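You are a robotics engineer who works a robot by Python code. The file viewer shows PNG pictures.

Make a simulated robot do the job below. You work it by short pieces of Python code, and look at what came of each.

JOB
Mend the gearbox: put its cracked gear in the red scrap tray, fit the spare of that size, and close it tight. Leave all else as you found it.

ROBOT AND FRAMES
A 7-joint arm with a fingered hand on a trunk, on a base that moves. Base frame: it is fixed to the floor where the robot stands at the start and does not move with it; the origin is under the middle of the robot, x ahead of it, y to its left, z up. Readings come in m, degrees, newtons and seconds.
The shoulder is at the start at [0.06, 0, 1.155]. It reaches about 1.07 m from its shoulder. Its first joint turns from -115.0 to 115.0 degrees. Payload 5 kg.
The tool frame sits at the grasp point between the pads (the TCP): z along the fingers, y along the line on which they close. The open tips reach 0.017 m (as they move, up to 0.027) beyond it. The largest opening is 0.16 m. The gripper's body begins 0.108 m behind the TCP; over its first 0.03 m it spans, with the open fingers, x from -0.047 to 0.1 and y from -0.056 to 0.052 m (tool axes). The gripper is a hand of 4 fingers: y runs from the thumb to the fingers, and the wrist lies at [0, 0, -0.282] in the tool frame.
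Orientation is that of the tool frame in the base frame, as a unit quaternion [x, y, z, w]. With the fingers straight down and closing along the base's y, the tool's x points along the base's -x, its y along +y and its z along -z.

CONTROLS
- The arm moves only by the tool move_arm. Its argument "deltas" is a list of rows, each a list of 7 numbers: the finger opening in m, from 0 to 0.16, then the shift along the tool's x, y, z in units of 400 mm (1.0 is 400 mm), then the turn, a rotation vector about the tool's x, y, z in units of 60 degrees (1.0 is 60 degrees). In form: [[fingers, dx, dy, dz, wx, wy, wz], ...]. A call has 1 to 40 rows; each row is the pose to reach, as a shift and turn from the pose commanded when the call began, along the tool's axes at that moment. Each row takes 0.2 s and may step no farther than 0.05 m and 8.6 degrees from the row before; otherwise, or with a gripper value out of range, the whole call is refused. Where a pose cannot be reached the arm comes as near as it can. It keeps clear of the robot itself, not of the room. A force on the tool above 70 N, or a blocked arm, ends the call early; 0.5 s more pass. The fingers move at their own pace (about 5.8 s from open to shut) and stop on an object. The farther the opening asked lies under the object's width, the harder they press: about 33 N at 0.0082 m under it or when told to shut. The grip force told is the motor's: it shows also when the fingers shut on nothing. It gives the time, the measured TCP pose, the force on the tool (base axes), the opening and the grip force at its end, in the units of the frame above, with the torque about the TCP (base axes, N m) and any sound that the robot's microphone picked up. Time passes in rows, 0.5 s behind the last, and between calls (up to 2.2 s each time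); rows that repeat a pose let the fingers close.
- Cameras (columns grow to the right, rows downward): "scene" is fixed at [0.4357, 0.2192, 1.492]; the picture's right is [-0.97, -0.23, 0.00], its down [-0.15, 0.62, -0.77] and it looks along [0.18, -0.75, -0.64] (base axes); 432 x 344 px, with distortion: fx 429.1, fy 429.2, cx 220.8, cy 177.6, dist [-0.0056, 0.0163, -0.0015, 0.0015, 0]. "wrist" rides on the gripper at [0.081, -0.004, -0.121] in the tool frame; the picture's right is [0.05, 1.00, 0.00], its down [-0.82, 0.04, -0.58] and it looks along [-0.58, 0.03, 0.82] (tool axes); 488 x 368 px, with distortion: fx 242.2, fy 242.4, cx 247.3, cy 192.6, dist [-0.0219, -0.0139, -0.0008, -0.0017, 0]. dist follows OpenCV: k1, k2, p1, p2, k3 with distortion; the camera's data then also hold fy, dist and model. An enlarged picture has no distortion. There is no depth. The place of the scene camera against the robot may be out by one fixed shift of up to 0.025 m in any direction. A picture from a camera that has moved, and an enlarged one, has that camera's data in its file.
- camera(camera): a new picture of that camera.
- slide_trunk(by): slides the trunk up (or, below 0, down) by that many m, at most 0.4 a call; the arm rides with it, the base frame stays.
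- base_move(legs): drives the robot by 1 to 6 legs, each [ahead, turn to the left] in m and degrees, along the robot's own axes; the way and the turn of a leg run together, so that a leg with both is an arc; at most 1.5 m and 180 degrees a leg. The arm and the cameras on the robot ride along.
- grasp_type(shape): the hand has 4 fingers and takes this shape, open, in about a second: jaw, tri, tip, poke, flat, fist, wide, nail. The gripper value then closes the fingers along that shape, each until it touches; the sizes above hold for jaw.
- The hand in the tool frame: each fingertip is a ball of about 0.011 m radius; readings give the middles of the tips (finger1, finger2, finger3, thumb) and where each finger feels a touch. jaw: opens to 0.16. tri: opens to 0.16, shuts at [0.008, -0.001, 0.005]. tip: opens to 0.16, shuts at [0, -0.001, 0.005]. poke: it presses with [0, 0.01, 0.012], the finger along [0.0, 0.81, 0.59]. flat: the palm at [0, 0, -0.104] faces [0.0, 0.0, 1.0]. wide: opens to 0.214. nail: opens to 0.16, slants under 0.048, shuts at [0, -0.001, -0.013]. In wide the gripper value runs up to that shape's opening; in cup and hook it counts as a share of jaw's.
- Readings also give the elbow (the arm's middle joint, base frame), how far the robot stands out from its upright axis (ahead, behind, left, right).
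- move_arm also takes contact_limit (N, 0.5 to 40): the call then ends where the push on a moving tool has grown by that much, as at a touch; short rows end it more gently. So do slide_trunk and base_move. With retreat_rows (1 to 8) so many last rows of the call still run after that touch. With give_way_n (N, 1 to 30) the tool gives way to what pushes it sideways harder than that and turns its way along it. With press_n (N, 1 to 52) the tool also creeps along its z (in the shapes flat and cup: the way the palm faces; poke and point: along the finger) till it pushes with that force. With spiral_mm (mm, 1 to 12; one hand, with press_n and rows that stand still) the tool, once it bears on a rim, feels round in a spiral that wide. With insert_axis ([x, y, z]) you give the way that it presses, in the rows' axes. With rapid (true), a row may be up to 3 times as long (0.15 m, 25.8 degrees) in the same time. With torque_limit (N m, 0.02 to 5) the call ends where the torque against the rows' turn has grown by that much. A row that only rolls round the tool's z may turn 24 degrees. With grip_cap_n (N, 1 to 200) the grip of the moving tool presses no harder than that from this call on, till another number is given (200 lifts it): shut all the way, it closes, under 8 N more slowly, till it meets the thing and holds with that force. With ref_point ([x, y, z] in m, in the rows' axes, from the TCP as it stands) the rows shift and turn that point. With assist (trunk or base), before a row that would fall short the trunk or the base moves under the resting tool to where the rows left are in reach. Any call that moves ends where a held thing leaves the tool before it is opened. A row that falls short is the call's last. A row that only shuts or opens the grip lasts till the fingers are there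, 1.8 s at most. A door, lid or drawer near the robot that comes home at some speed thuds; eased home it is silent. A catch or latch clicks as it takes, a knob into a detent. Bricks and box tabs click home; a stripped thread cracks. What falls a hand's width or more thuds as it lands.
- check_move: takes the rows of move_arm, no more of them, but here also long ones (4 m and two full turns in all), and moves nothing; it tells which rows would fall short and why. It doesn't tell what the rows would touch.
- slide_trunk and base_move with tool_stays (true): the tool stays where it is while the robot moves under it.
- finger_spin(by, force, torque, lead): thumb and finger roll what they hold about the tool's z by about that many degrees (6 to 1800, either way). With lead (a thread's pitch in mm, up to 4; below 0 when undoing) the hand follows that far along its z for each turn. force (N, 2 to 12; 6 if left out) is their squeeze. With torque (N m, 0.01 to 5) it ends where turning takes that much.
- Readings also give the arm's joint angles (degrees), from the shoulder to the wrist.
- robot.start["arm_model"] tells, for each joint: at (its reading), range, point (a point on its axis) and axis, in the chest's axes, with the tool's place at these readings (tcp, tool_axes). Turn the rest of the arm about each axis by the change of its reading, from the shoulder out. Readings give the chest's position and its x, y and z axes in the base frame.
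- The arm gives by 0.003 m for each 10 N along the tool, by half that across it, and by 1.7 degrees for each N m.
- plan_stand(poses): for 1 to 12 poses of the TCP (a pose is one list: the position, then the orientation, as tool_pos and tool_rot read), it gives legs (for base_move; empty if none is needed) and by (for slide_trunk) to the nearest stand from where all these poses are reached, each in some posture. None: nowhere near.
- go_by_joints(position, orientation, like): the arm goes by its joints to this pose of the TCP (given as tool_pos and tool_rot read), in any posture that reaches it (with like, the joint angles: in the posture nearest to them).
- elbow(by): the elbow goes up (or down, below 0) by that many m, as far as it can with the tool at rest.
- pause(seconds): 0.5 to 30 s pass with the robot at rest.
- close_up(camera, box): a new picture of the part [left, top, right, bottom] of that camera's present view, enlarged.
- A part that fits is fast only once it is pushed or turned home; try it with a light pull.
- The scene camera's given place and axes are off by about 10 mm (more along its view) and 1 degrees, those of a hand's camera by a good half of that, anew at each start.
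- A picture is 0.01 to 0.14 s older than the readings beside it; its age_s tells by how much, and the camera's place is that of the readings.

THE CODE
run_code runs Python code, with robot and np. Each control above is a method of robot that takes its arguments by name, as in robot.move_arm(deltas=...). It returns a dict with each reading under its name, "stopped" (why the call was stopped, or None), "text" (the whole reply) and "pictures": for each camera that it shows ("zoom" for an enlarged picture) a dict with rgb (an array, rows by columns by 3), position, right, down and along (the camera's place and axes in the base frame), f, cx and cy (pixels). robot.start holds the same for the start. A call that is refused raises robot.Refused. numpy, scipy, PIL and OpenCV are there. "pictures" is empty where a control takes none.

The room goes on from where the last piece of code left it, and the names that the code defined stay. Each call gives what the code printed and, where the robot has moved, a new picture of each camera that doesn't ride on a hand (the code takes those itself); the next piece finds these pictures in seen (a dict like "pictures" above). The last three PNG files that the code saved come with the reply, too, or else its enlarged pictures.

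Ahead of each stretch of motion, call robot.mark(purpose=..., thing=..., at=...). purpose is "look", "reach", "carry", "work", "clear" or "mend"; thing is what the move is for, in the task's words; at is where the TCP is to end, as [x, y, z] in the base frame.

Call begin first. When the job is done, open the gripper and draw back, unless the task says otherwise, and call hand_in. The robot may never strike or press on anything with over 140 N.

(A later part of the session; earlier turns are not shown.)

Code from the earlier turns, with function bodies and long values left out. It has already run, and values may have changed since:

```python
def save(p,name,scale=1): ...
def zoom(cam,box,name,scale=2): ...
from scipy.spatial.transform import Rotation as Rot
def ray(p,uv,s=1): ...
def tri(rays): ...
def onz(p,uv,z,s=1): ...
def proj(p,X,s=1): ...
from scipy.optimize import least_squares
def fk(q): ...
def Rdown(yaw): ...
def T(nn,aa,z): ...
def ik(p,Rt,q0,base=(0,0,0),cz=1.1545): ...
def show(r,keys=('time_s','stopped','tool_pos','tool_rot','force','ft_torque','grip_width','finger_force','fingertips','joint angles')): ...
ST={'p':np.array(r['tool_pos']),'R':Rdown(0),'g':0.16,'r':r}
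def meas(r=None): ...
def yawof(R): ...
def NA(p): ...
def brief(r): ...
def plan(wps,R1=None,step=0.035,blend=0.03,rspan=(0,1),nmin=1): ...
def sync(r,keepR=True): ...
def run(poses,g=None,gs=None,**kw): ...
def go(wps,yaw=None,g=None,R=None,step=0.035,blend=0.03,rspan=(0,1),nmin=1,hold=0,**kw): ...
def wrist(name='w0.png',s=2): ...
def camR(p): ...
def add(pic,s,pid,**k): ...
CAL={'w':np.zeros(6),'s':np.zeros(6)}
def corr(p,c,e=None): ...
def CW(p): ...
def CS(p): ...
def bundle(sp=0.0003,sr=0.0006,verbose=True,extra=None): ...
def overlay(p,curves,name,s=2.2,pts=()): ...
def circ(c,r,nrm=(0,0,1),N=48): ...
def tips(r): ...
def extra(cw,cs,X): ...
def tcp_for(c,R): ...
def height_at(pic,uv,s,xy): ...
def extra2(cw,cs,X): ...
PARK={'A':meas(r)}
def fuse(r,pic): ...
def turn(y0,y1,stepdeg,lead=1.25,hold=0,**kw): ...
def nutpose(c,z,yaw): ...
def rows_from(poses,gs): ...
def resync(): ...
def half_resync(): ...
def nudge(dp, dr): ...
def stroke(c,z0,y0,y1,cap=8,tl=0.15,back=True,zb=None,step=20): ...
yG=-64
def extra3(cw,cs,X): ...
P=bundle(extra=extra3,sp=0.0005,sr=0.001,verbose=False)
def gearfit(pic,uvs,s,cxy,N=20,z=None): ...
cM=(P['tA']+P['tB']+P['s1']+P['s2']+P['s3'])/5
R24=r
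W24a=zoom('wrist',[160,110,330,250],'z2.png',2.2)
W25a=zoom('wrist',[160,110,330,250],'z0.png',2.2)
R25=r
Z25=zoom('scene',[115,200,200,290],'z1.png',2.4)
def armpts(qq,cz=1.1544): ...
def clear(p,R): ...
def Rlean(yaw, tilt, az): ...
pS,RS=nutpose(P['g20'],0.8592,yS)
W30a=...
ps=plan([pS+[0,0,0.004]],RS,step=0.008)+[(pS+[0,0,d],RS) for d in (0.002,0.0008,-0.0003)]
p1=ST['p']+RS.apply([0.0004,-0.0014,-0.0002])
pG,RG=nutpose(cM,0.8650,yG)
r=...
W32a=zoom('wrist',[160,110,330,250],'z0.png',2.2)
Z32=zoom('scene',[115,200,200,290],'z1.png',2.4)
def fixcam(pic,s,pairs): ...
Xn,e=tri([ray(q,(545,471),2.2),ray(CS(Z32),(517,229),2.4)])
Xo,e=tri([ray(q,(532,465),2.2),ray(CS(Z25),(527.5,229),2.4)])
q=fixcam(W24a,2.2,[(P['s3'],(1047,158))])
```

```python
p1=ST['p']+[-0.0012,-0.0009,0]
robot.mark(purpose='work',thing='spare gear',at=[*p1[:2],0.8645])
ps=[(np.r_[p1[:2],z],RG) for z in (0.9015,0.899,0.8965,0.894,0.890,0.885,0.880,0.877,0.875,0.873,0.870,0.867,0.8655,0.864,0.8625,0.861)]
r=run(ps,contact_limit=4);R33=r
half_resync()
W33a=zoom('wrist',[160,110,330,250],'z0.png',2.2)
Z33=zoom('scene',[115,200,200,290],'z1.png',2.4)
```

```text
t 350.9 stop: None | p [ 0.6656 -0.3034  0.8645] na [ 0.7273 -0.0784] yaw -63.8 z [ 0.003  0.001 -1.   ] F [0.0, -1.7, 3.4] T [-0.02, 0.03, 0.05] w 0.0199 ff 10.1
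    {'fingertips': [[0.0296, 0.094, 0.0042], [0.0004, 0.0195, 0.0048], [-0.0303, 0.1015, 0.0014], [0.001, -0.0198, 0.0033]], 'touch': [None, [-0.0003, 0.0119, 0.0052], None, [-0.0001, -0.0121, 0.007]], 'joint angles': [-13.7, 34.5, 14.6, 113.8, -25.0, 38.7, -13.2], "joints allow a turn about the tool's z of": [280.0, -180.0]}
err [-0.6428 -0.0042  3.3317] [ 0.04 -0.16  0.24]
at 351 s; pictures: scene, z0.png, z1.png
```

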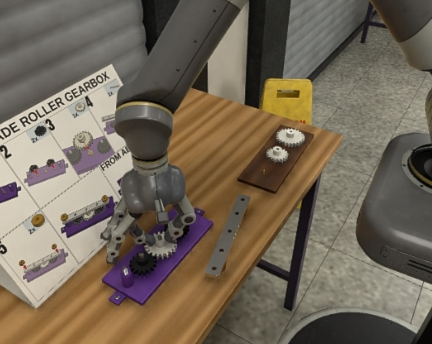

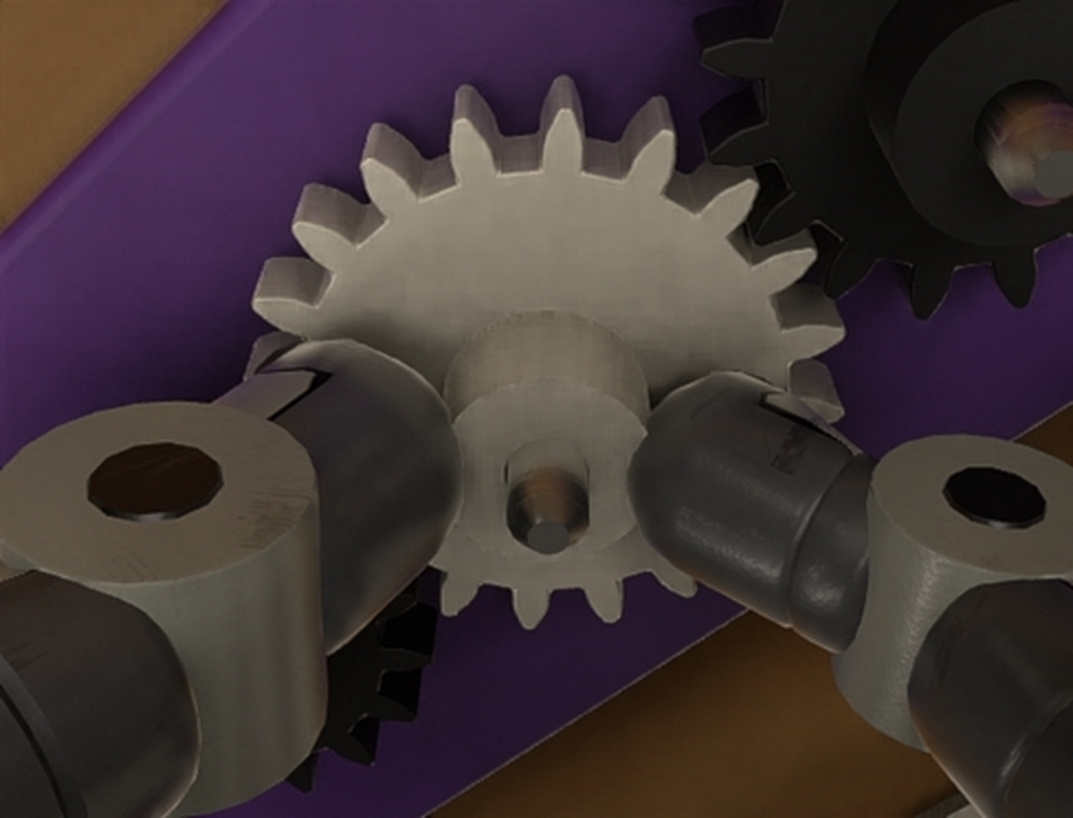

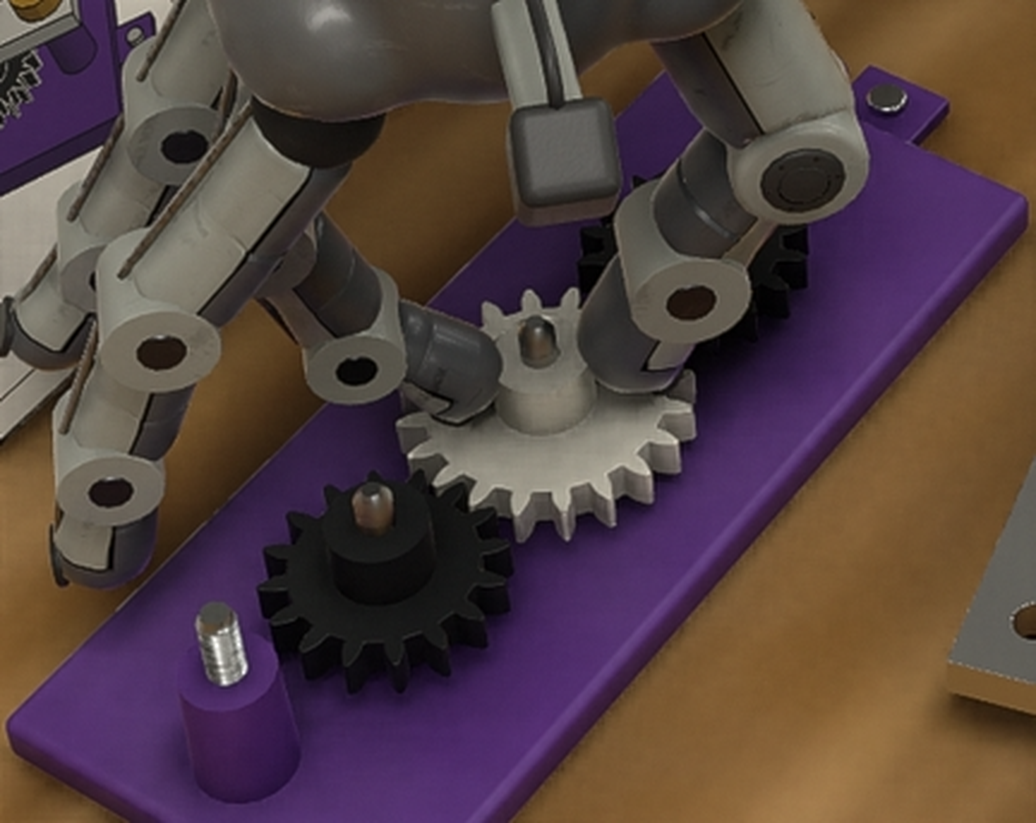

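```python
Z34=zoom('scene',[180,185,280,285],'z2.png',2.4)
robot.mark(purpose='clear',thing='spare gear',at=[*ST['p'][:2],0.925])
nudge([0,0,0.7],[0.05,-0.15,0.2])
p1=ST['p']+[0,0,0.003]
ps=[(p1,RG)]*2
r=run(ps,g=0.033)
r=go([np.r_[p1[:2],0.925]],step=0.02,g=0.06)
r=robot.grasp_type(shape='jaw');ST['r']=r;ST['g']=0.16;brief(r)
W35=half_resync();save(W35,'w0.png',2)
W35a=zoom('wrist',[170,30,350,230],'z0.png',2.2)
```

```text
t 351.8 stop: None | p [ 0.6656 -0.3029  0.8665] na [ 0.7271 -0.078 ] yaw -63.8 z [ 0.004  0.002 -1.   ] F [0.2, -0.7, -0.1] T [-0.02, 0.01, 0.0] w 0.0294 ff 0.1
    {'fingertips': [[0.0293, 0.0994, 0.0017], [0.0004, 0.0236, 0.0051], [-0.0301, 0.1056, -0.0001], [0.0, -0.0245, 0.004]], 'joint angles': [-13.6, 34.2, 14.7, 113.8, -25.0, 38.9, -13.4], "joints allow a turn about the tool's z of": [290.0, -180.0]}
t 353.1 stop: None | p [ 0.6649 -0.3036  0.9263] na [ 0.7267 -0.0788] yaw -63.8 z [ 0.004  0.002 -1.   ] F [1.0, -0.4, -0.3] T [0.01, 0.01, 0.02] w 0.0595 ff 0.0
    {'fingertips': [[0.0301, 0.1238, -0.0149], [-0.0004, 0.0401, 0.0064], [-0.0306, 0.1237, -0.0148], [-0.0001, -0.0421, 0.0044]], 'joint angles': [-11.7, 27.5, 16.9, 113.3, -24.2, 47.2, -18.3], "joints allow a turn about the tool's z of": [300.0, -180.0]}
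t 354.0 stop: None | p [ 0.6649 -0.3036  0.9262] na [ 0.7267 -0.0788] yaw -63.8 z [ 0.004  0.002 -1.   ] F [-0.4, 1.0, 0.3] T [0.03, -0.03, 0.0] w 0.16 ff 0.0
    {'fingertips': [[0.0304, 0.0924, 0.006], [0.0004, 0.0897, 0.0073], [-0.0298, 0.091, 0.0063], [0.0002, -0.0895, 0.0047]], 'joint angles': [-11.7, 27.5, 16.9, 113.2, -24.2, 47.3, -18.3]}
err [-0.629   0.1484  2.0425] [ 0.13 -0.22  0.24]
at 354 s; pictures: scene, z2.png, w0.png, z0.png
```

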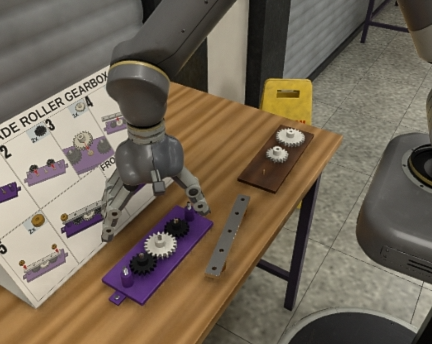

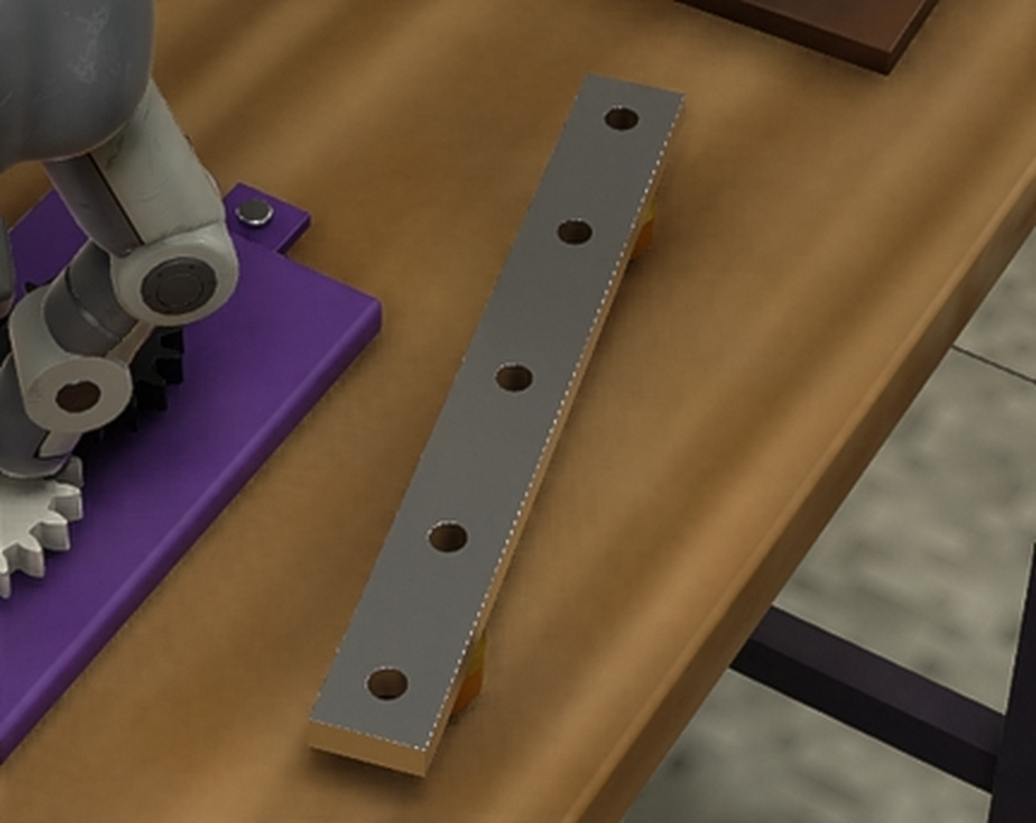

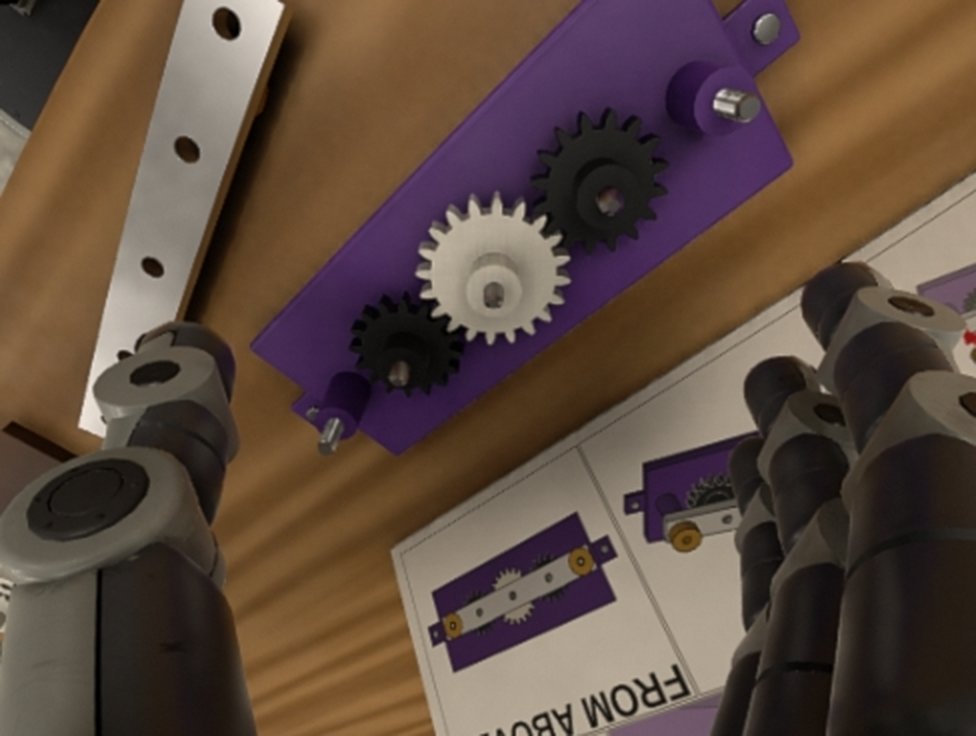

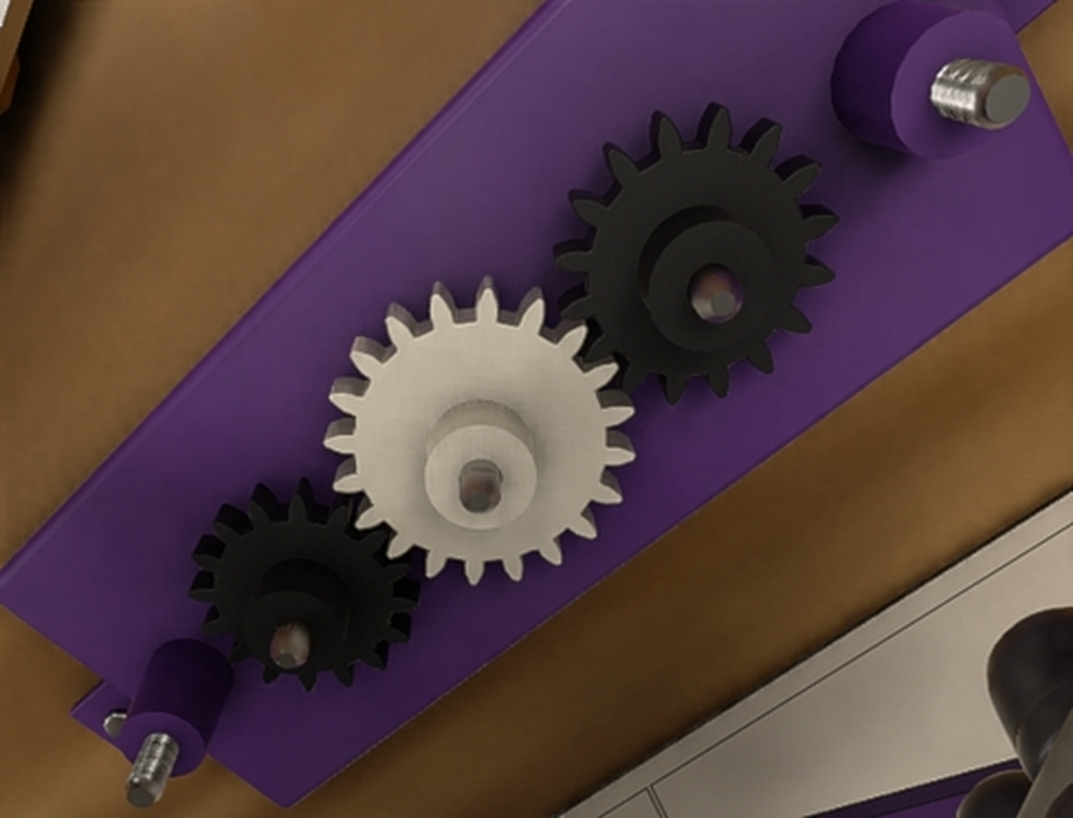

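```python
H=np.array([onz(CS(Z34),uv,0.846,2.4) for uv in [(621,117.5),(574.5,231),(514,377),(447.5,536),(386.5,683)]]);print(H)
dH=H[-1]-H[0];yPk=-90-np.degrees(np.arctan2(dH[0],dH[1]));MID=np.array([0.0001,-0.0005,0.0053])
pPk,RPk=nutpose(H.mean(0),0.8463,yPk);print(yPk,pPk,np.linalg.norm(dH),PARK['bar'][0])
nudge([0,0,1.2],[0.1,-0.15,0.1])
robot.mark(purpose='reach',thing='gearbox cover bar',at=pPk.tolist())
r=go([np.r_[pPk[:2],0.922],np.r_[pPk[:2],0.895]],R=RPk,g=0.038,nmin=20,blend=0.025,rspan=(0,0.85))
half_resync()
if r['grip_width']<0.05:
    r=go([pPk],step=0.012)
    W36=half_resync();save(W36,'w0.png',2);R36=r
    W36a=zoom('wrist',[190,70,310,320],'z0.png',2.2)
```

```text
[[ 0.5312 -0.4682  0.846 ]
 [ 0.5349 -0.4226  0.846 ]
 [ 0.5394 -0.3683  0.846 ]
 [ 0.5441 -0.3143  0.846 ]
 [ 0.548  -0.2685  0.846 ]]
-94.79682688521814 [ 0.54   -0.3685  0.8463] 0.20037991320007859 [ 0.5399 -0.3669  0.8468]
t 358.3 stop: None | p [ 0.5398 -0.3686  0.8935] na [ 0.6284 -0.1799] yaw -94.9 z [-0.001 -0.001 -1.   ] F [-0.1, -0.1, -0.1] T [-0.01, 0.0, -0.01] w 0.0376 ff 0.1
    {'fingertips': [[0.0305, 0.0295, 0.0059], [-0.0006, 0.0296, 0.0059], [-0.0303, 0.0284, 0.0056], [0.0001, -0.0318, 0.0039]], 'joint angles': [-10.3, 17.6, 9.7, 136.7, -14.4, 30.3, 7.3], "joints allow a turn about the tool's z of": [280.0, -220.0]}
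err [ 0.1832  0.0719 -0.8426] [-0.08  0.08 -0.15]
t 359.8 stop: None | p [ 0.5394 -0.368   0.8483] na [ 0.6278 -0.1795] yaw -94.8 z [-0.004 -0.001 -1.   ] F [-0.2, 0.8, 0.3] T [0.0, 0.0, 0.02] w 0.0376 ff 0.1
    {'fingertips': [[0.0305, 0.0295, 0.0059], [-0.0006, 0.0296, 0.0059], [-0.0303, 0.0284, 0.0056], [0.0001, -0.0318, 0.0039]], 'joint angles': [-12.6, 25.0, 7.3, 136.7, -15.0, 21.8, 12.1], "joints allow a turn about the tool's z of": [260.0, -220.0]}
err [-0.5723  0.4746  1.3571] [-0.07  0.25  0.01]
at 360 s; pictures: scene, w0.png, z0.png
```

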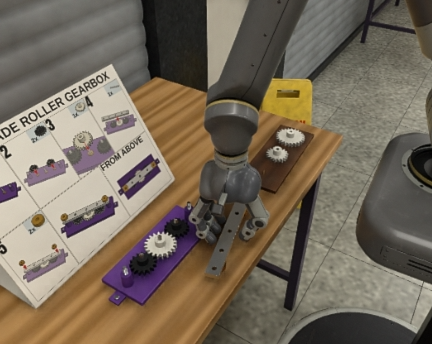

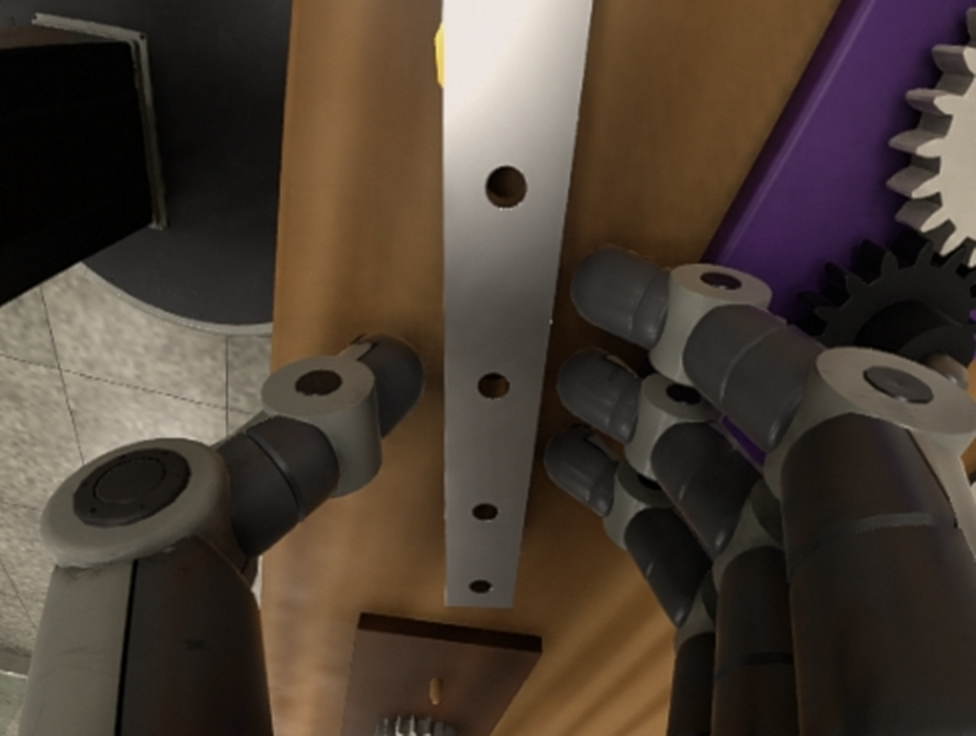

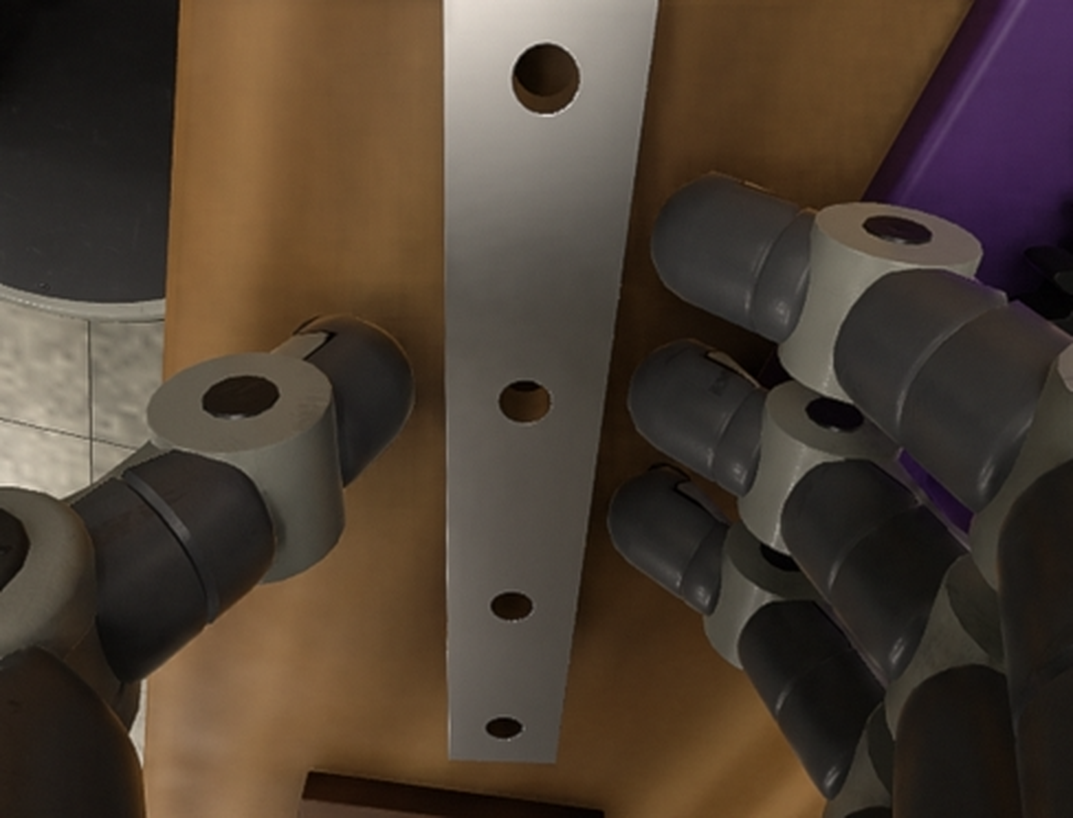

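```python
p1=ST['p']+[0.0003,0,-0.0012]
r=run([(p1,RPk)]*3,gs=[0.038,0,0],grip_cap_n=16)
dAB=P['tB']-P['tA'];yBar=-90-np.degrees(np.arctan2(dAB[0],dAB[1]));pBar,RBar=nutpose(cM,0.8723,yBar);print(yBar,pBar)
if 0.02<r['grip_width']<0.03 and r['finger_force']>10:
    robot.mark(purpose='carry',thing='gearbox cover bar',at=pBar.tolist())
    r=go([np.r_[p1[:2],0.918],np.r_[pBar[:2],0.92],np.r_[pBar[:2],0.8955]],R=RBar,step=0.018,blend=0.025,rspan=(0.2,0.85))
R37=r;W37=half_resync();save(W37,'w0.png',2)
W37a=zoom('wrist',[190,70,310,320],'z0.png',2.2)
Z37=zoom('scene',[95,180,225,300],'z1.png',2.4)
```

```text
t 361.3 stop: None | p [ 0.5387 -0.3694  0.8455] na [ 0.6276 -0.181 ] yaw -94.8 z [-0.001 -0.001 -1.   ] F [-0.6, 0.3, -0.4] T [-0.02, -0.01, 0.02] w 0.0244 ff 16.2
    {'mean force': [-0.01, -0.08, -0.18], 'fingertips': [[0.0301, 0.0227, 0.0065], [-0.0004, 0.0228, 0.006], [-0.0303, 0.0233, 0.0056], [0.0009, -0.0237, 0.0038]], 'touch': [[0.0303, 0.0144, 0.0066], [0.0002, 0.0141, 0.0057], [-0.0293, 0.0145, 0.006], [-0.0005, -0.014, 0.0039]], 'joint angles': [-12.7, 25.4, 7.1, 136.7, -15.0, 21.4, 12.3], "joints allow a turn about the tool's z of": [250.0, -220.0]}
-108.79366950688672 [ 0.6663 -0.3029  0.8723]
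t 364.8 stop: None | p [ 0.6654 -0.3015  0.8945] na [ 0.7265 -0.0767] yaw -108.9 z [-0.    -0.003 -1.   ] F [0.0, 1.2, -1.5] T [0.03, 0.03, 0.03] w 0.0245 ff 15.6
    {'fingertips': [[0.0295, 0.0224, 0.0058], [0.0003, 0.0221, 0.0061], [-0.0303, 0.0233, 0.0056], [0.0009, -0.0237, 0.0038]], 'touch': [[0.03, 0.014, 0.0062], [0.0003, 0.0136, 0.0058], [-0.0297, 0.0138, 0.006], [-0.0001, -0.0141, 0.0047]], 'joint angles': [-20.5, 30.4, 6.8, 113.3, -17.1, 42.6, 23.5], "joints allow a turn about the tool's z of": [250.0, -230.0]}
err [-1.0931  1.0764 -0.3355] [-0.16  0.03 -0.08]
at 365 s; pictures: scene, w0.png, z0.png, z1.png
```

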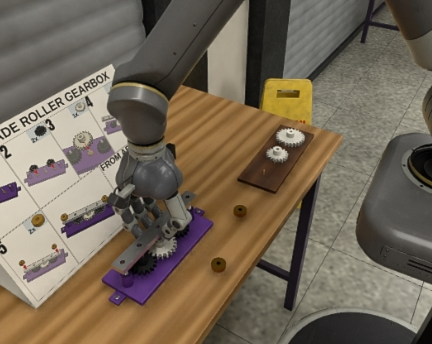

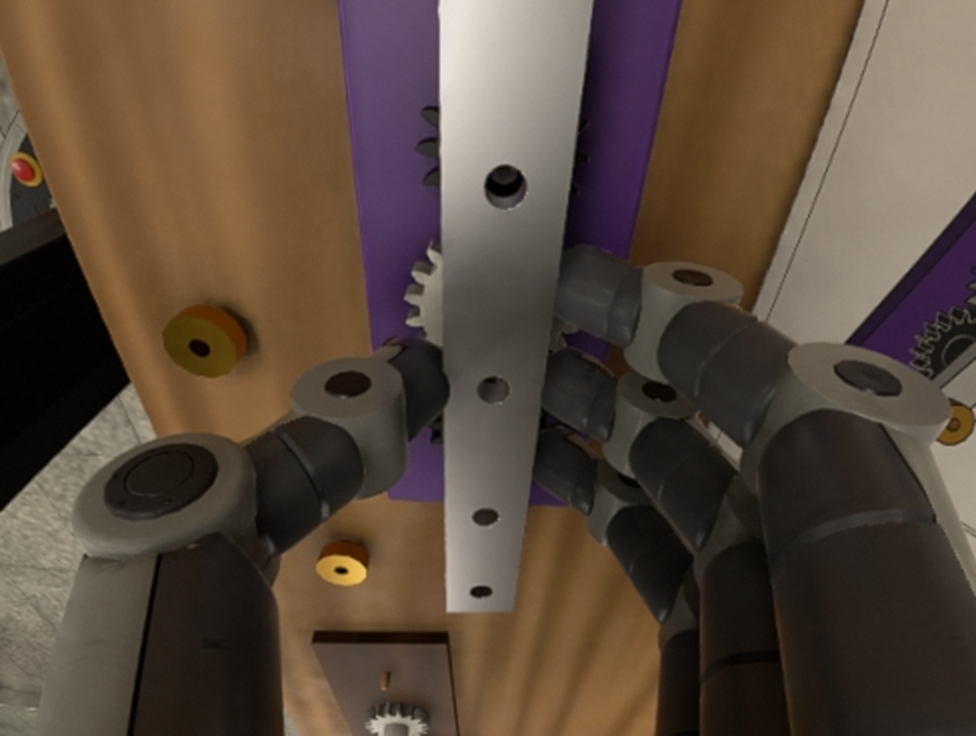

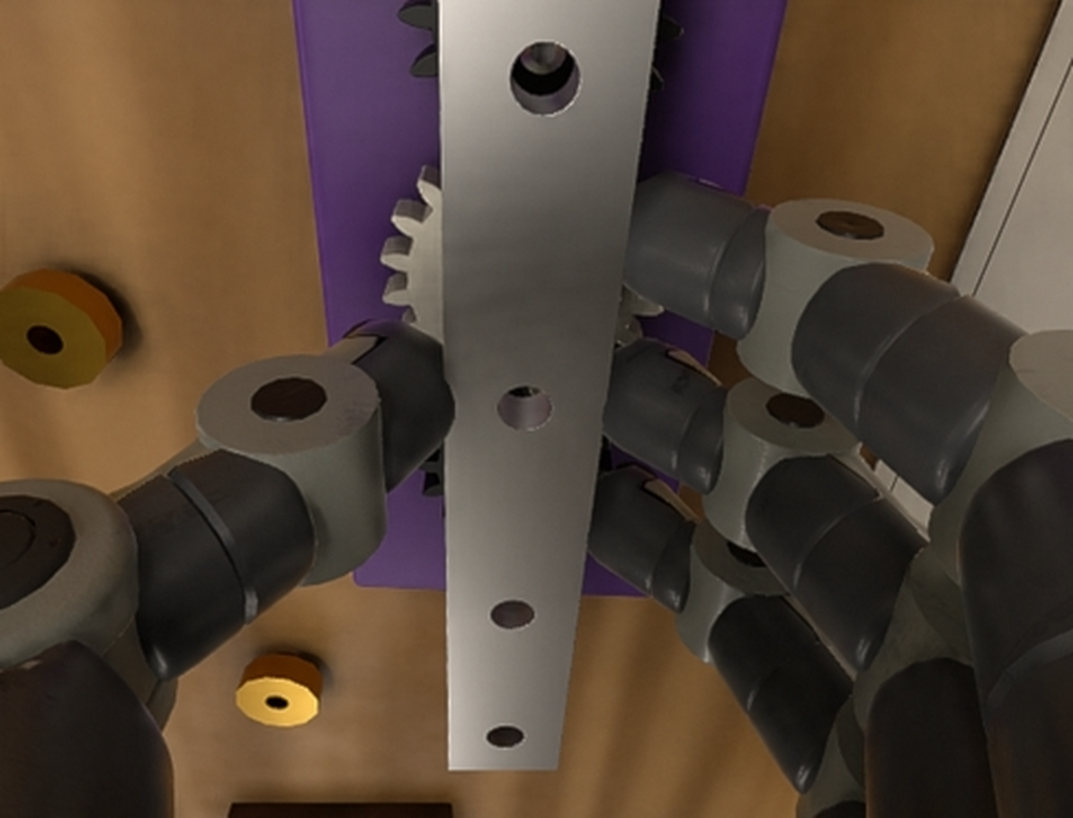

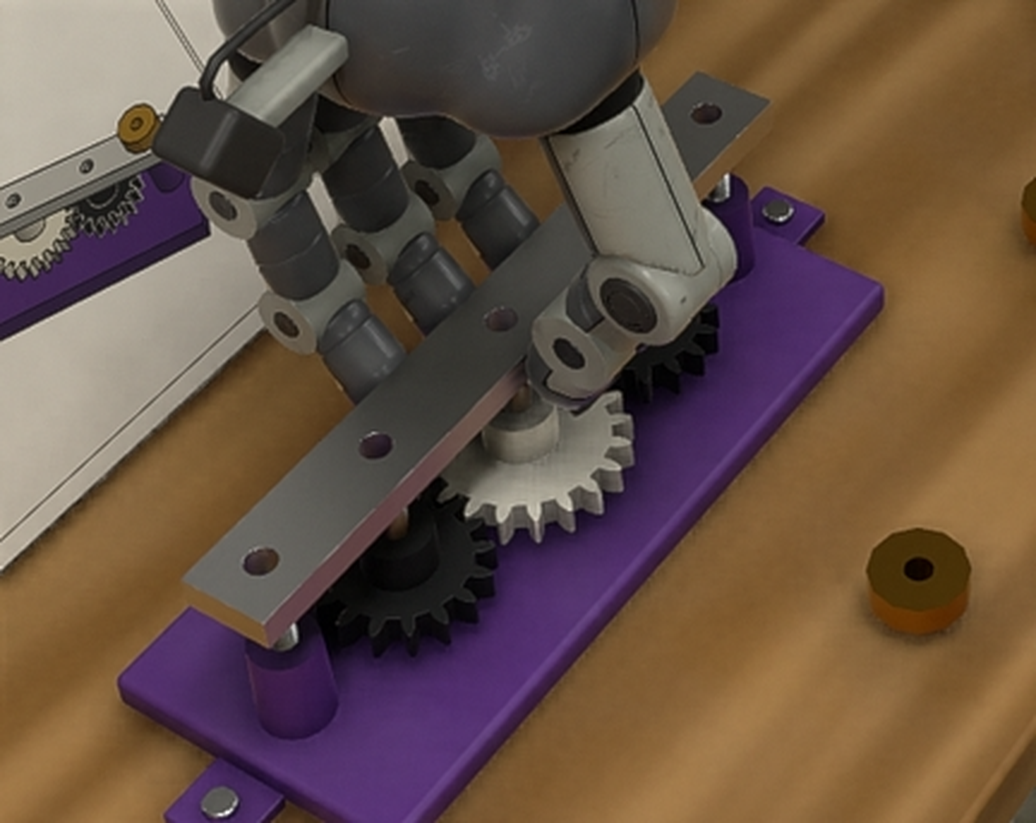

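```python
Z37b=zoom('scene',[95,235,165,295],'z1.png',2.4)
Z37a=zoom('scene',[150,178,220,238],'z2.png',2.4)
Z37n=zoom('scene',[170,190,270,280],'z0.png',2.4)
uAB=dAB/np.linalg.norm(dAB)
SS=np.array([(P[k]-cM)@uAB for k in ('tA','s1','s2','s3','tB')]);print(SS)
SS=np.array([-0.1001,-0.0542,0,0.0542,0.1001])
def barfit(obs):
    def holes(x):
        u=np.array([np.sin(x[3])*np.cos(x[4]),np.cos(x[3])*np.cos(x[4]),np.sin(x[4])]);return x[:3]+np.outer(SS,u)
    def f(x):
        Hh=holes(x);return np.concatenate([proj(q,Hh[i],s)[0]-uv for q,s,i,uv in obs])
    s=least_squares(f,np.r_[cM[:2],0.893,np.radians(18.8),0],x_scale=1e-3);Hh=holes(s.x)
    print('res',s.fun.round(1));print('A',(Hh[0]-P['tA'])*1000,'B',(Hh[4]-P['tB'])*1000,'centre',(s.x[:3]-cM)*1000,'dir %.2f pitch %.2f'%tuple(np.degrees(s.x[3:])));return s.x
q=fixcam(W37a,2.2,[(P['s3'],(542,52)),(P['pkB'],(44.5,339.5)),(P['pkA'],(276,702))])
xb=barfit([(q,2.2,3,(545,78)),(q,2.2,2,(524.5,408)),(q,2.2,1,(512,614)),(q,2.2,0,(505,736))]+[(CS(Z37),2.4,i,uv) for i,uv in ((0,(706,113)),(2,(500,319)),(3,(375.5,445)),(4,(260.5,561)))])
```

```text
[-0.1001 -0.0541  0.0001  0.0542  0.1   ]
res [-0.2 -0.4  0.5  0.2  0.6  0.4  0.3  0.7  0.3  1.2  1.1  0.5  0.1  0.1 -0.5 -0.2]
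A [ 1.3724  1.8192 17.1352] B [ 0.1087  2.3423 17.9307] centre [ 0.8476  1.9873 23.0419] dir 18.40 pitch 0.23
at 365 s; pictures: z1.png, z2.png, z0.png
```

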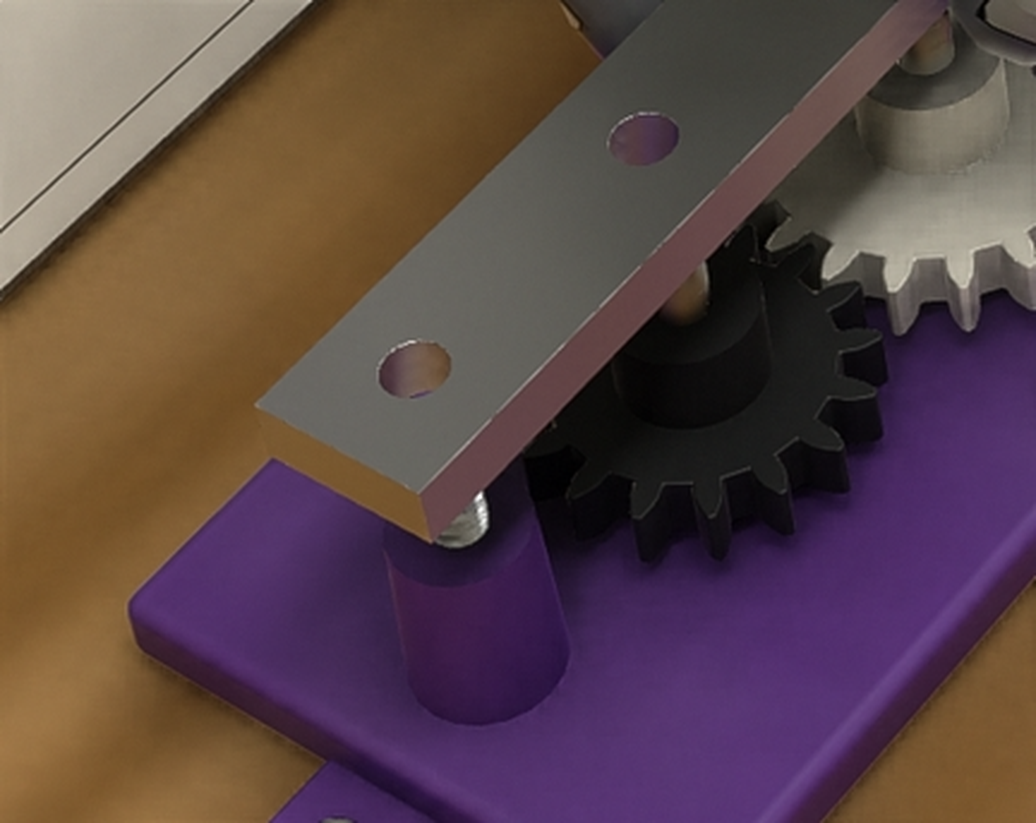

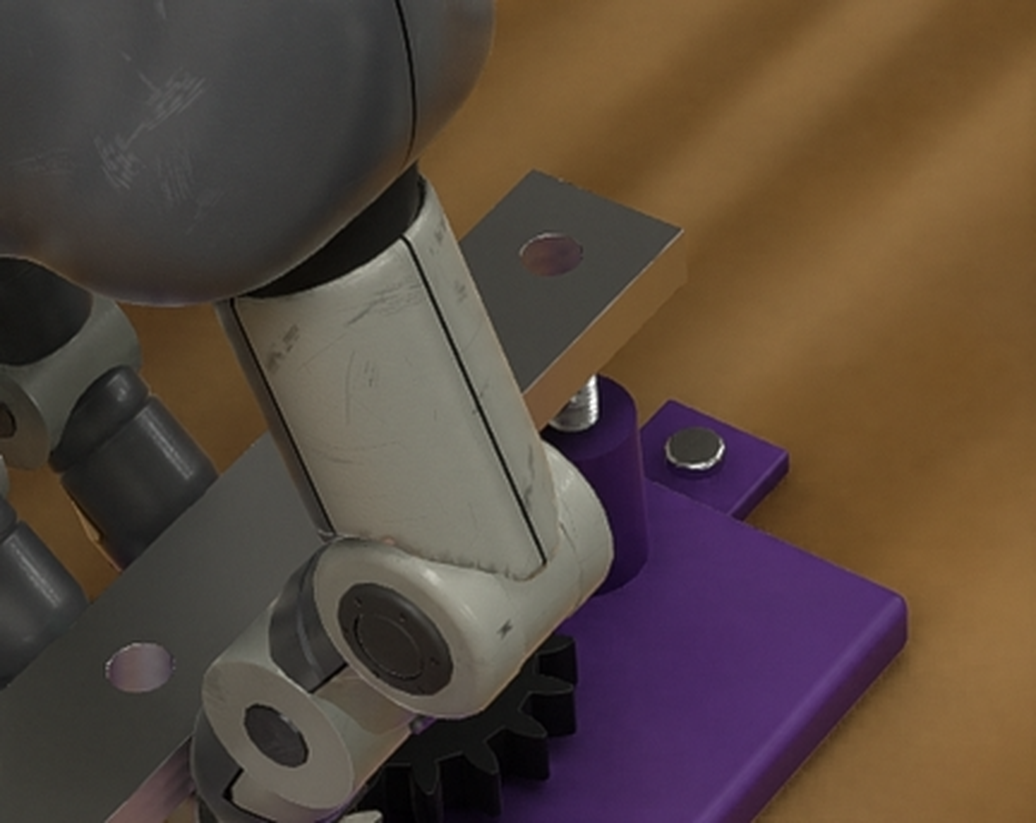

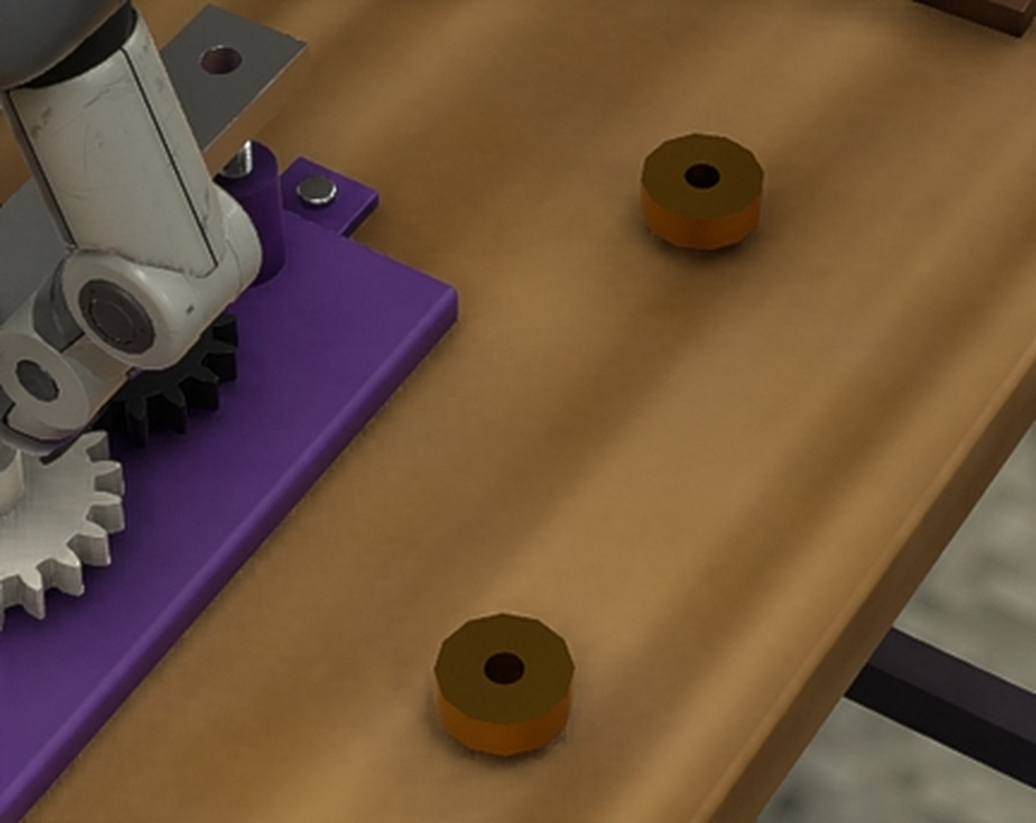

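```python
p1=ST['p']+[-0.0009,-0.0020,0];R1=Rot.from_euler('z',-0.39,degrees=True)*ST['R']
robot.mark(purpose='work',thing='gearbox cover bar',at=(p1-[0,0,0.025]).tolist())
ps=[(p1-[0,0,d],R1) for d in (0.002,0.0045,0.007,0.009,0.011,0.014,0.016,0.018,0.021,0.0235,0.025,0.0265,0.028)]
r=run(ps,contact_limit=5);R38=r
half_resync()
W38a=zoom('wrist',[190,70,310,320],'z0.png',2.2)
Z38=zoom('scene',[95,190,225,310],'z1.png',2.4)
```

```text
t 368.1 stop: stopped in row 13: the force on the tool changed by as much as was asked; the commanded pose now lies on the row's line, as far along as the tool got | p [ 0.6665 -0.3046  0.8719] na [ 0.7285 -0.0793] yaw -109.4 z [-0.002 -0.004 -1.   ] F [-0.7, -0.2, -0.2] T [-0.03, 0.0, -0.01] w 0.0246 ff 16.0
    {'fingertips': [[0.0295, 0.0224, 0.0058], [0.0003, 0.0221, 0.0061], [-0.0303, 0.0233, 0.0056], [0.0009, -0.0237, 0.0038]], 'touch': [[0.0303, 0.0138, 0.0055], [0.0003, 0.0143, 0.0056], [-0.0306, 0.0138, 0.0061], [-0.0007, -0.0144, 0.0045]], 'joint angles': [-20.8, 33.0, 6.2, 113.6, -16.5, 39.2, 25.1], "joints allow a turn about the tool's z of": [240.0, -230.0], 'stopped in row 13': "the force on the tool changed by as much as was asked; the commanded pose now lies on the row's line, as far along as the tool got"}
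err [-1.3748  0.468  -0.021 ] [-0.23  0.12 -0.19]
at 368 s; pictures: scene, z0.png, z1.png
```

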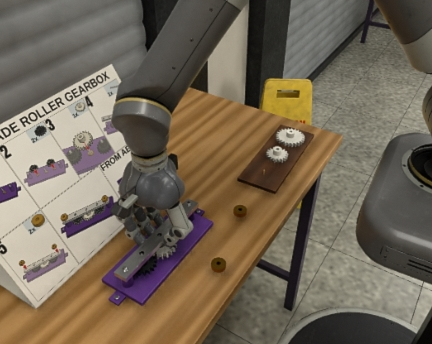

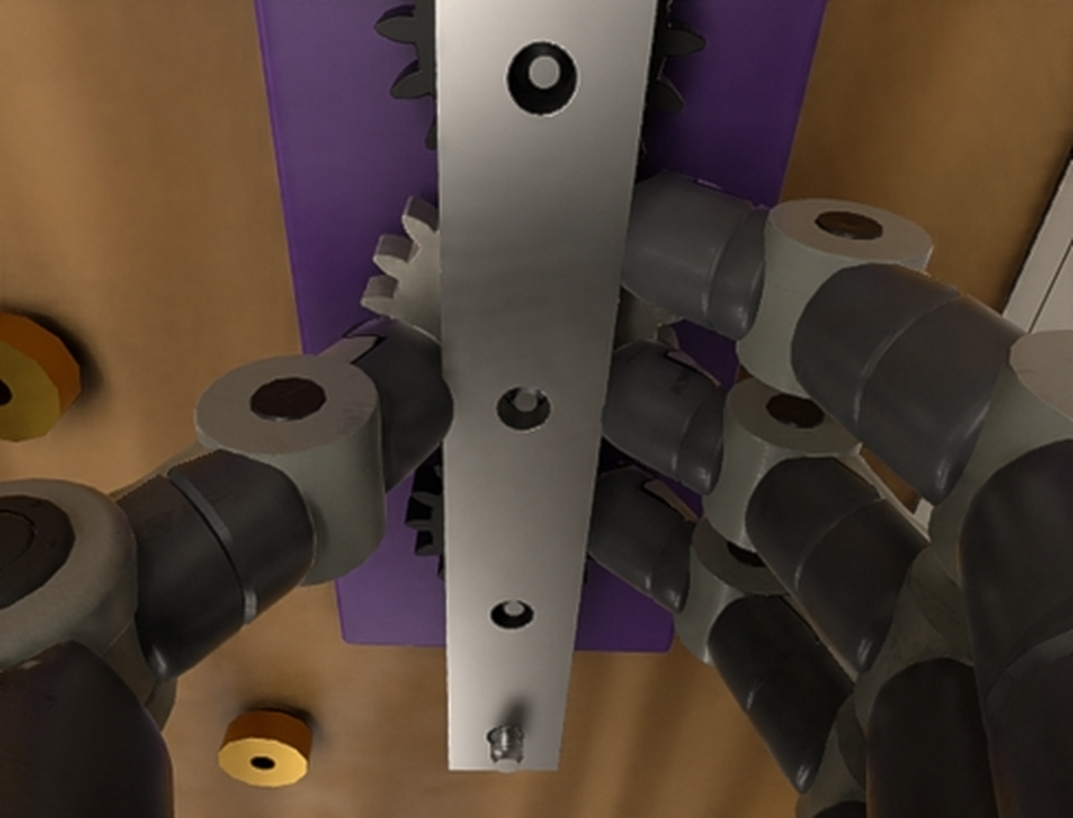

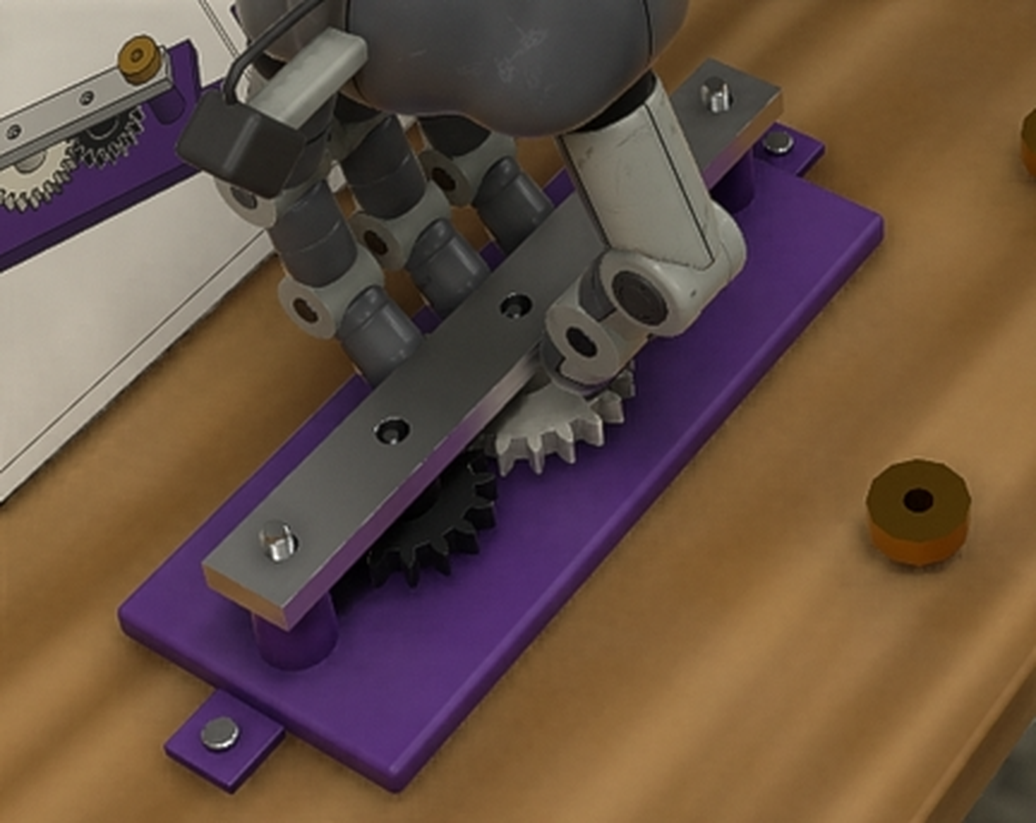

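```python
nudge([-0.9,0.3,0],[-0.2,0.1,-0.15])
robot.mark(purpose='clear',thing='gearbox cover bar',at=[*ST['p'][:2],0.92])
r=run([(ST['p'],ST['R'])],g=0.04)
r=go([np.r_[ST['p'][:2],0.92]],step=0.02,g=0.07)
r=robot.grasp_type(shape='tip');ST['r']=r;ST['g']=0.16
MID=np.array([0.0001,-0.0011,0.0053])
kB=onz(CS(Z37n),(504,667.5),0.836,2.4);kA=onz(CS(Z37n),(702,175.5),0.836,2.4);print(kA,kB)
pN,RN=nutpose(kB,0.8388,20)
robot.mark(purpose='reach',thing='second thumb nut',at=pN.tolist())
r=go([np.r_[pN[:2],0.92],np.r_[pN[:2],0.868]],R=RN,g=0.042,nmin=22,blend=0.03,rspan=(0,0.85))
R39=r;half_resync()
W39a=zoom('wrist',[160,100,330,240],'z0.png',2.2)
Z39=zoom('scene',[95,190,225,310],'z1.png',2.4)
```

```text
t 369.2 stop: None | p [ 0.6666 -0.3044  0.8717] na [ 0.7285 -0.0791] yaw -109.4 z [-0.002 -0.004 -1.   ] F [-0.1, 1.2, -0.4] T [0.0, 0.01, 0.0] w 0.04 ff 0.0
    {'mean force': [0.05, -0.03, 0.14], 'fingertips': [[0.0303, 0.03, 0.0057], [-0.0004, 0.0302, 0.0061], [-0.0302, 0.0295, 0.006], [-0.0003, -0.0316, 0.0041]], 'joint angles': [-20.8, 33.0, 6.2, 113.6, -16.5, 39.2, 25.1], "joints allow a turn about the tool's z of": [240.0, -230.0]}
t 370.4 stop: None | p [ 0.6655 -0.3058  0.9197] na [ 0.7279 -0.0807] yaw -109.4 z [-0.    -0.003 -1.   ] F [0.4, 1.1, 0.6] T [0.0, 0.0, 0.03] w 0.0692 ff 0.0
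    {'fingertips': [[0.0307, 0.0439, 0.0053], [-0.0003, 0.0459, 0.0061], [-0.0305, 0.0457, 0.0056], [-0.0002, -0.0467, 0.0041]], 'joint angles': [-20.1, 27.6, 6.8, 113.3, -17.2, 45.8, 22.2], "joints allow a turn about the tool's z of": [250.0, -220.0]}
[ 0.532 -0.446  0.836] [ 0.5443 -0.2898  0.836 ]
t 376.3 stop: None | p [ 0.5417 -0.2897  0.8666] na [ 0.6054 -0.1044] yaw 20.1 z [-0.002 -0.    -1.   ] F [-0.3, -0.7, -1.0] T [0.0, -0.01, 0.03] w 0.0428 ff 0.0
    {'fingertips': [[0.0303, 0.1247, -0.0149], [0.0001, 0.0327, 0.0064], [-0.0308, 0.1246, -0.0147], [0.0004, -0.034, 0.0036]], 'joint angles': [-3.0, 26.5, 30.8, 134.0, -38.8, 30.5, -73.8], "joints allow a turn about the tool's z of": [360.0, -120.0]}
err [-1.7682 -0.7223 -1.3292] [-0.02  0.11  0.15]
at 376 s; pictures: scene, z0.png, z1.png
```

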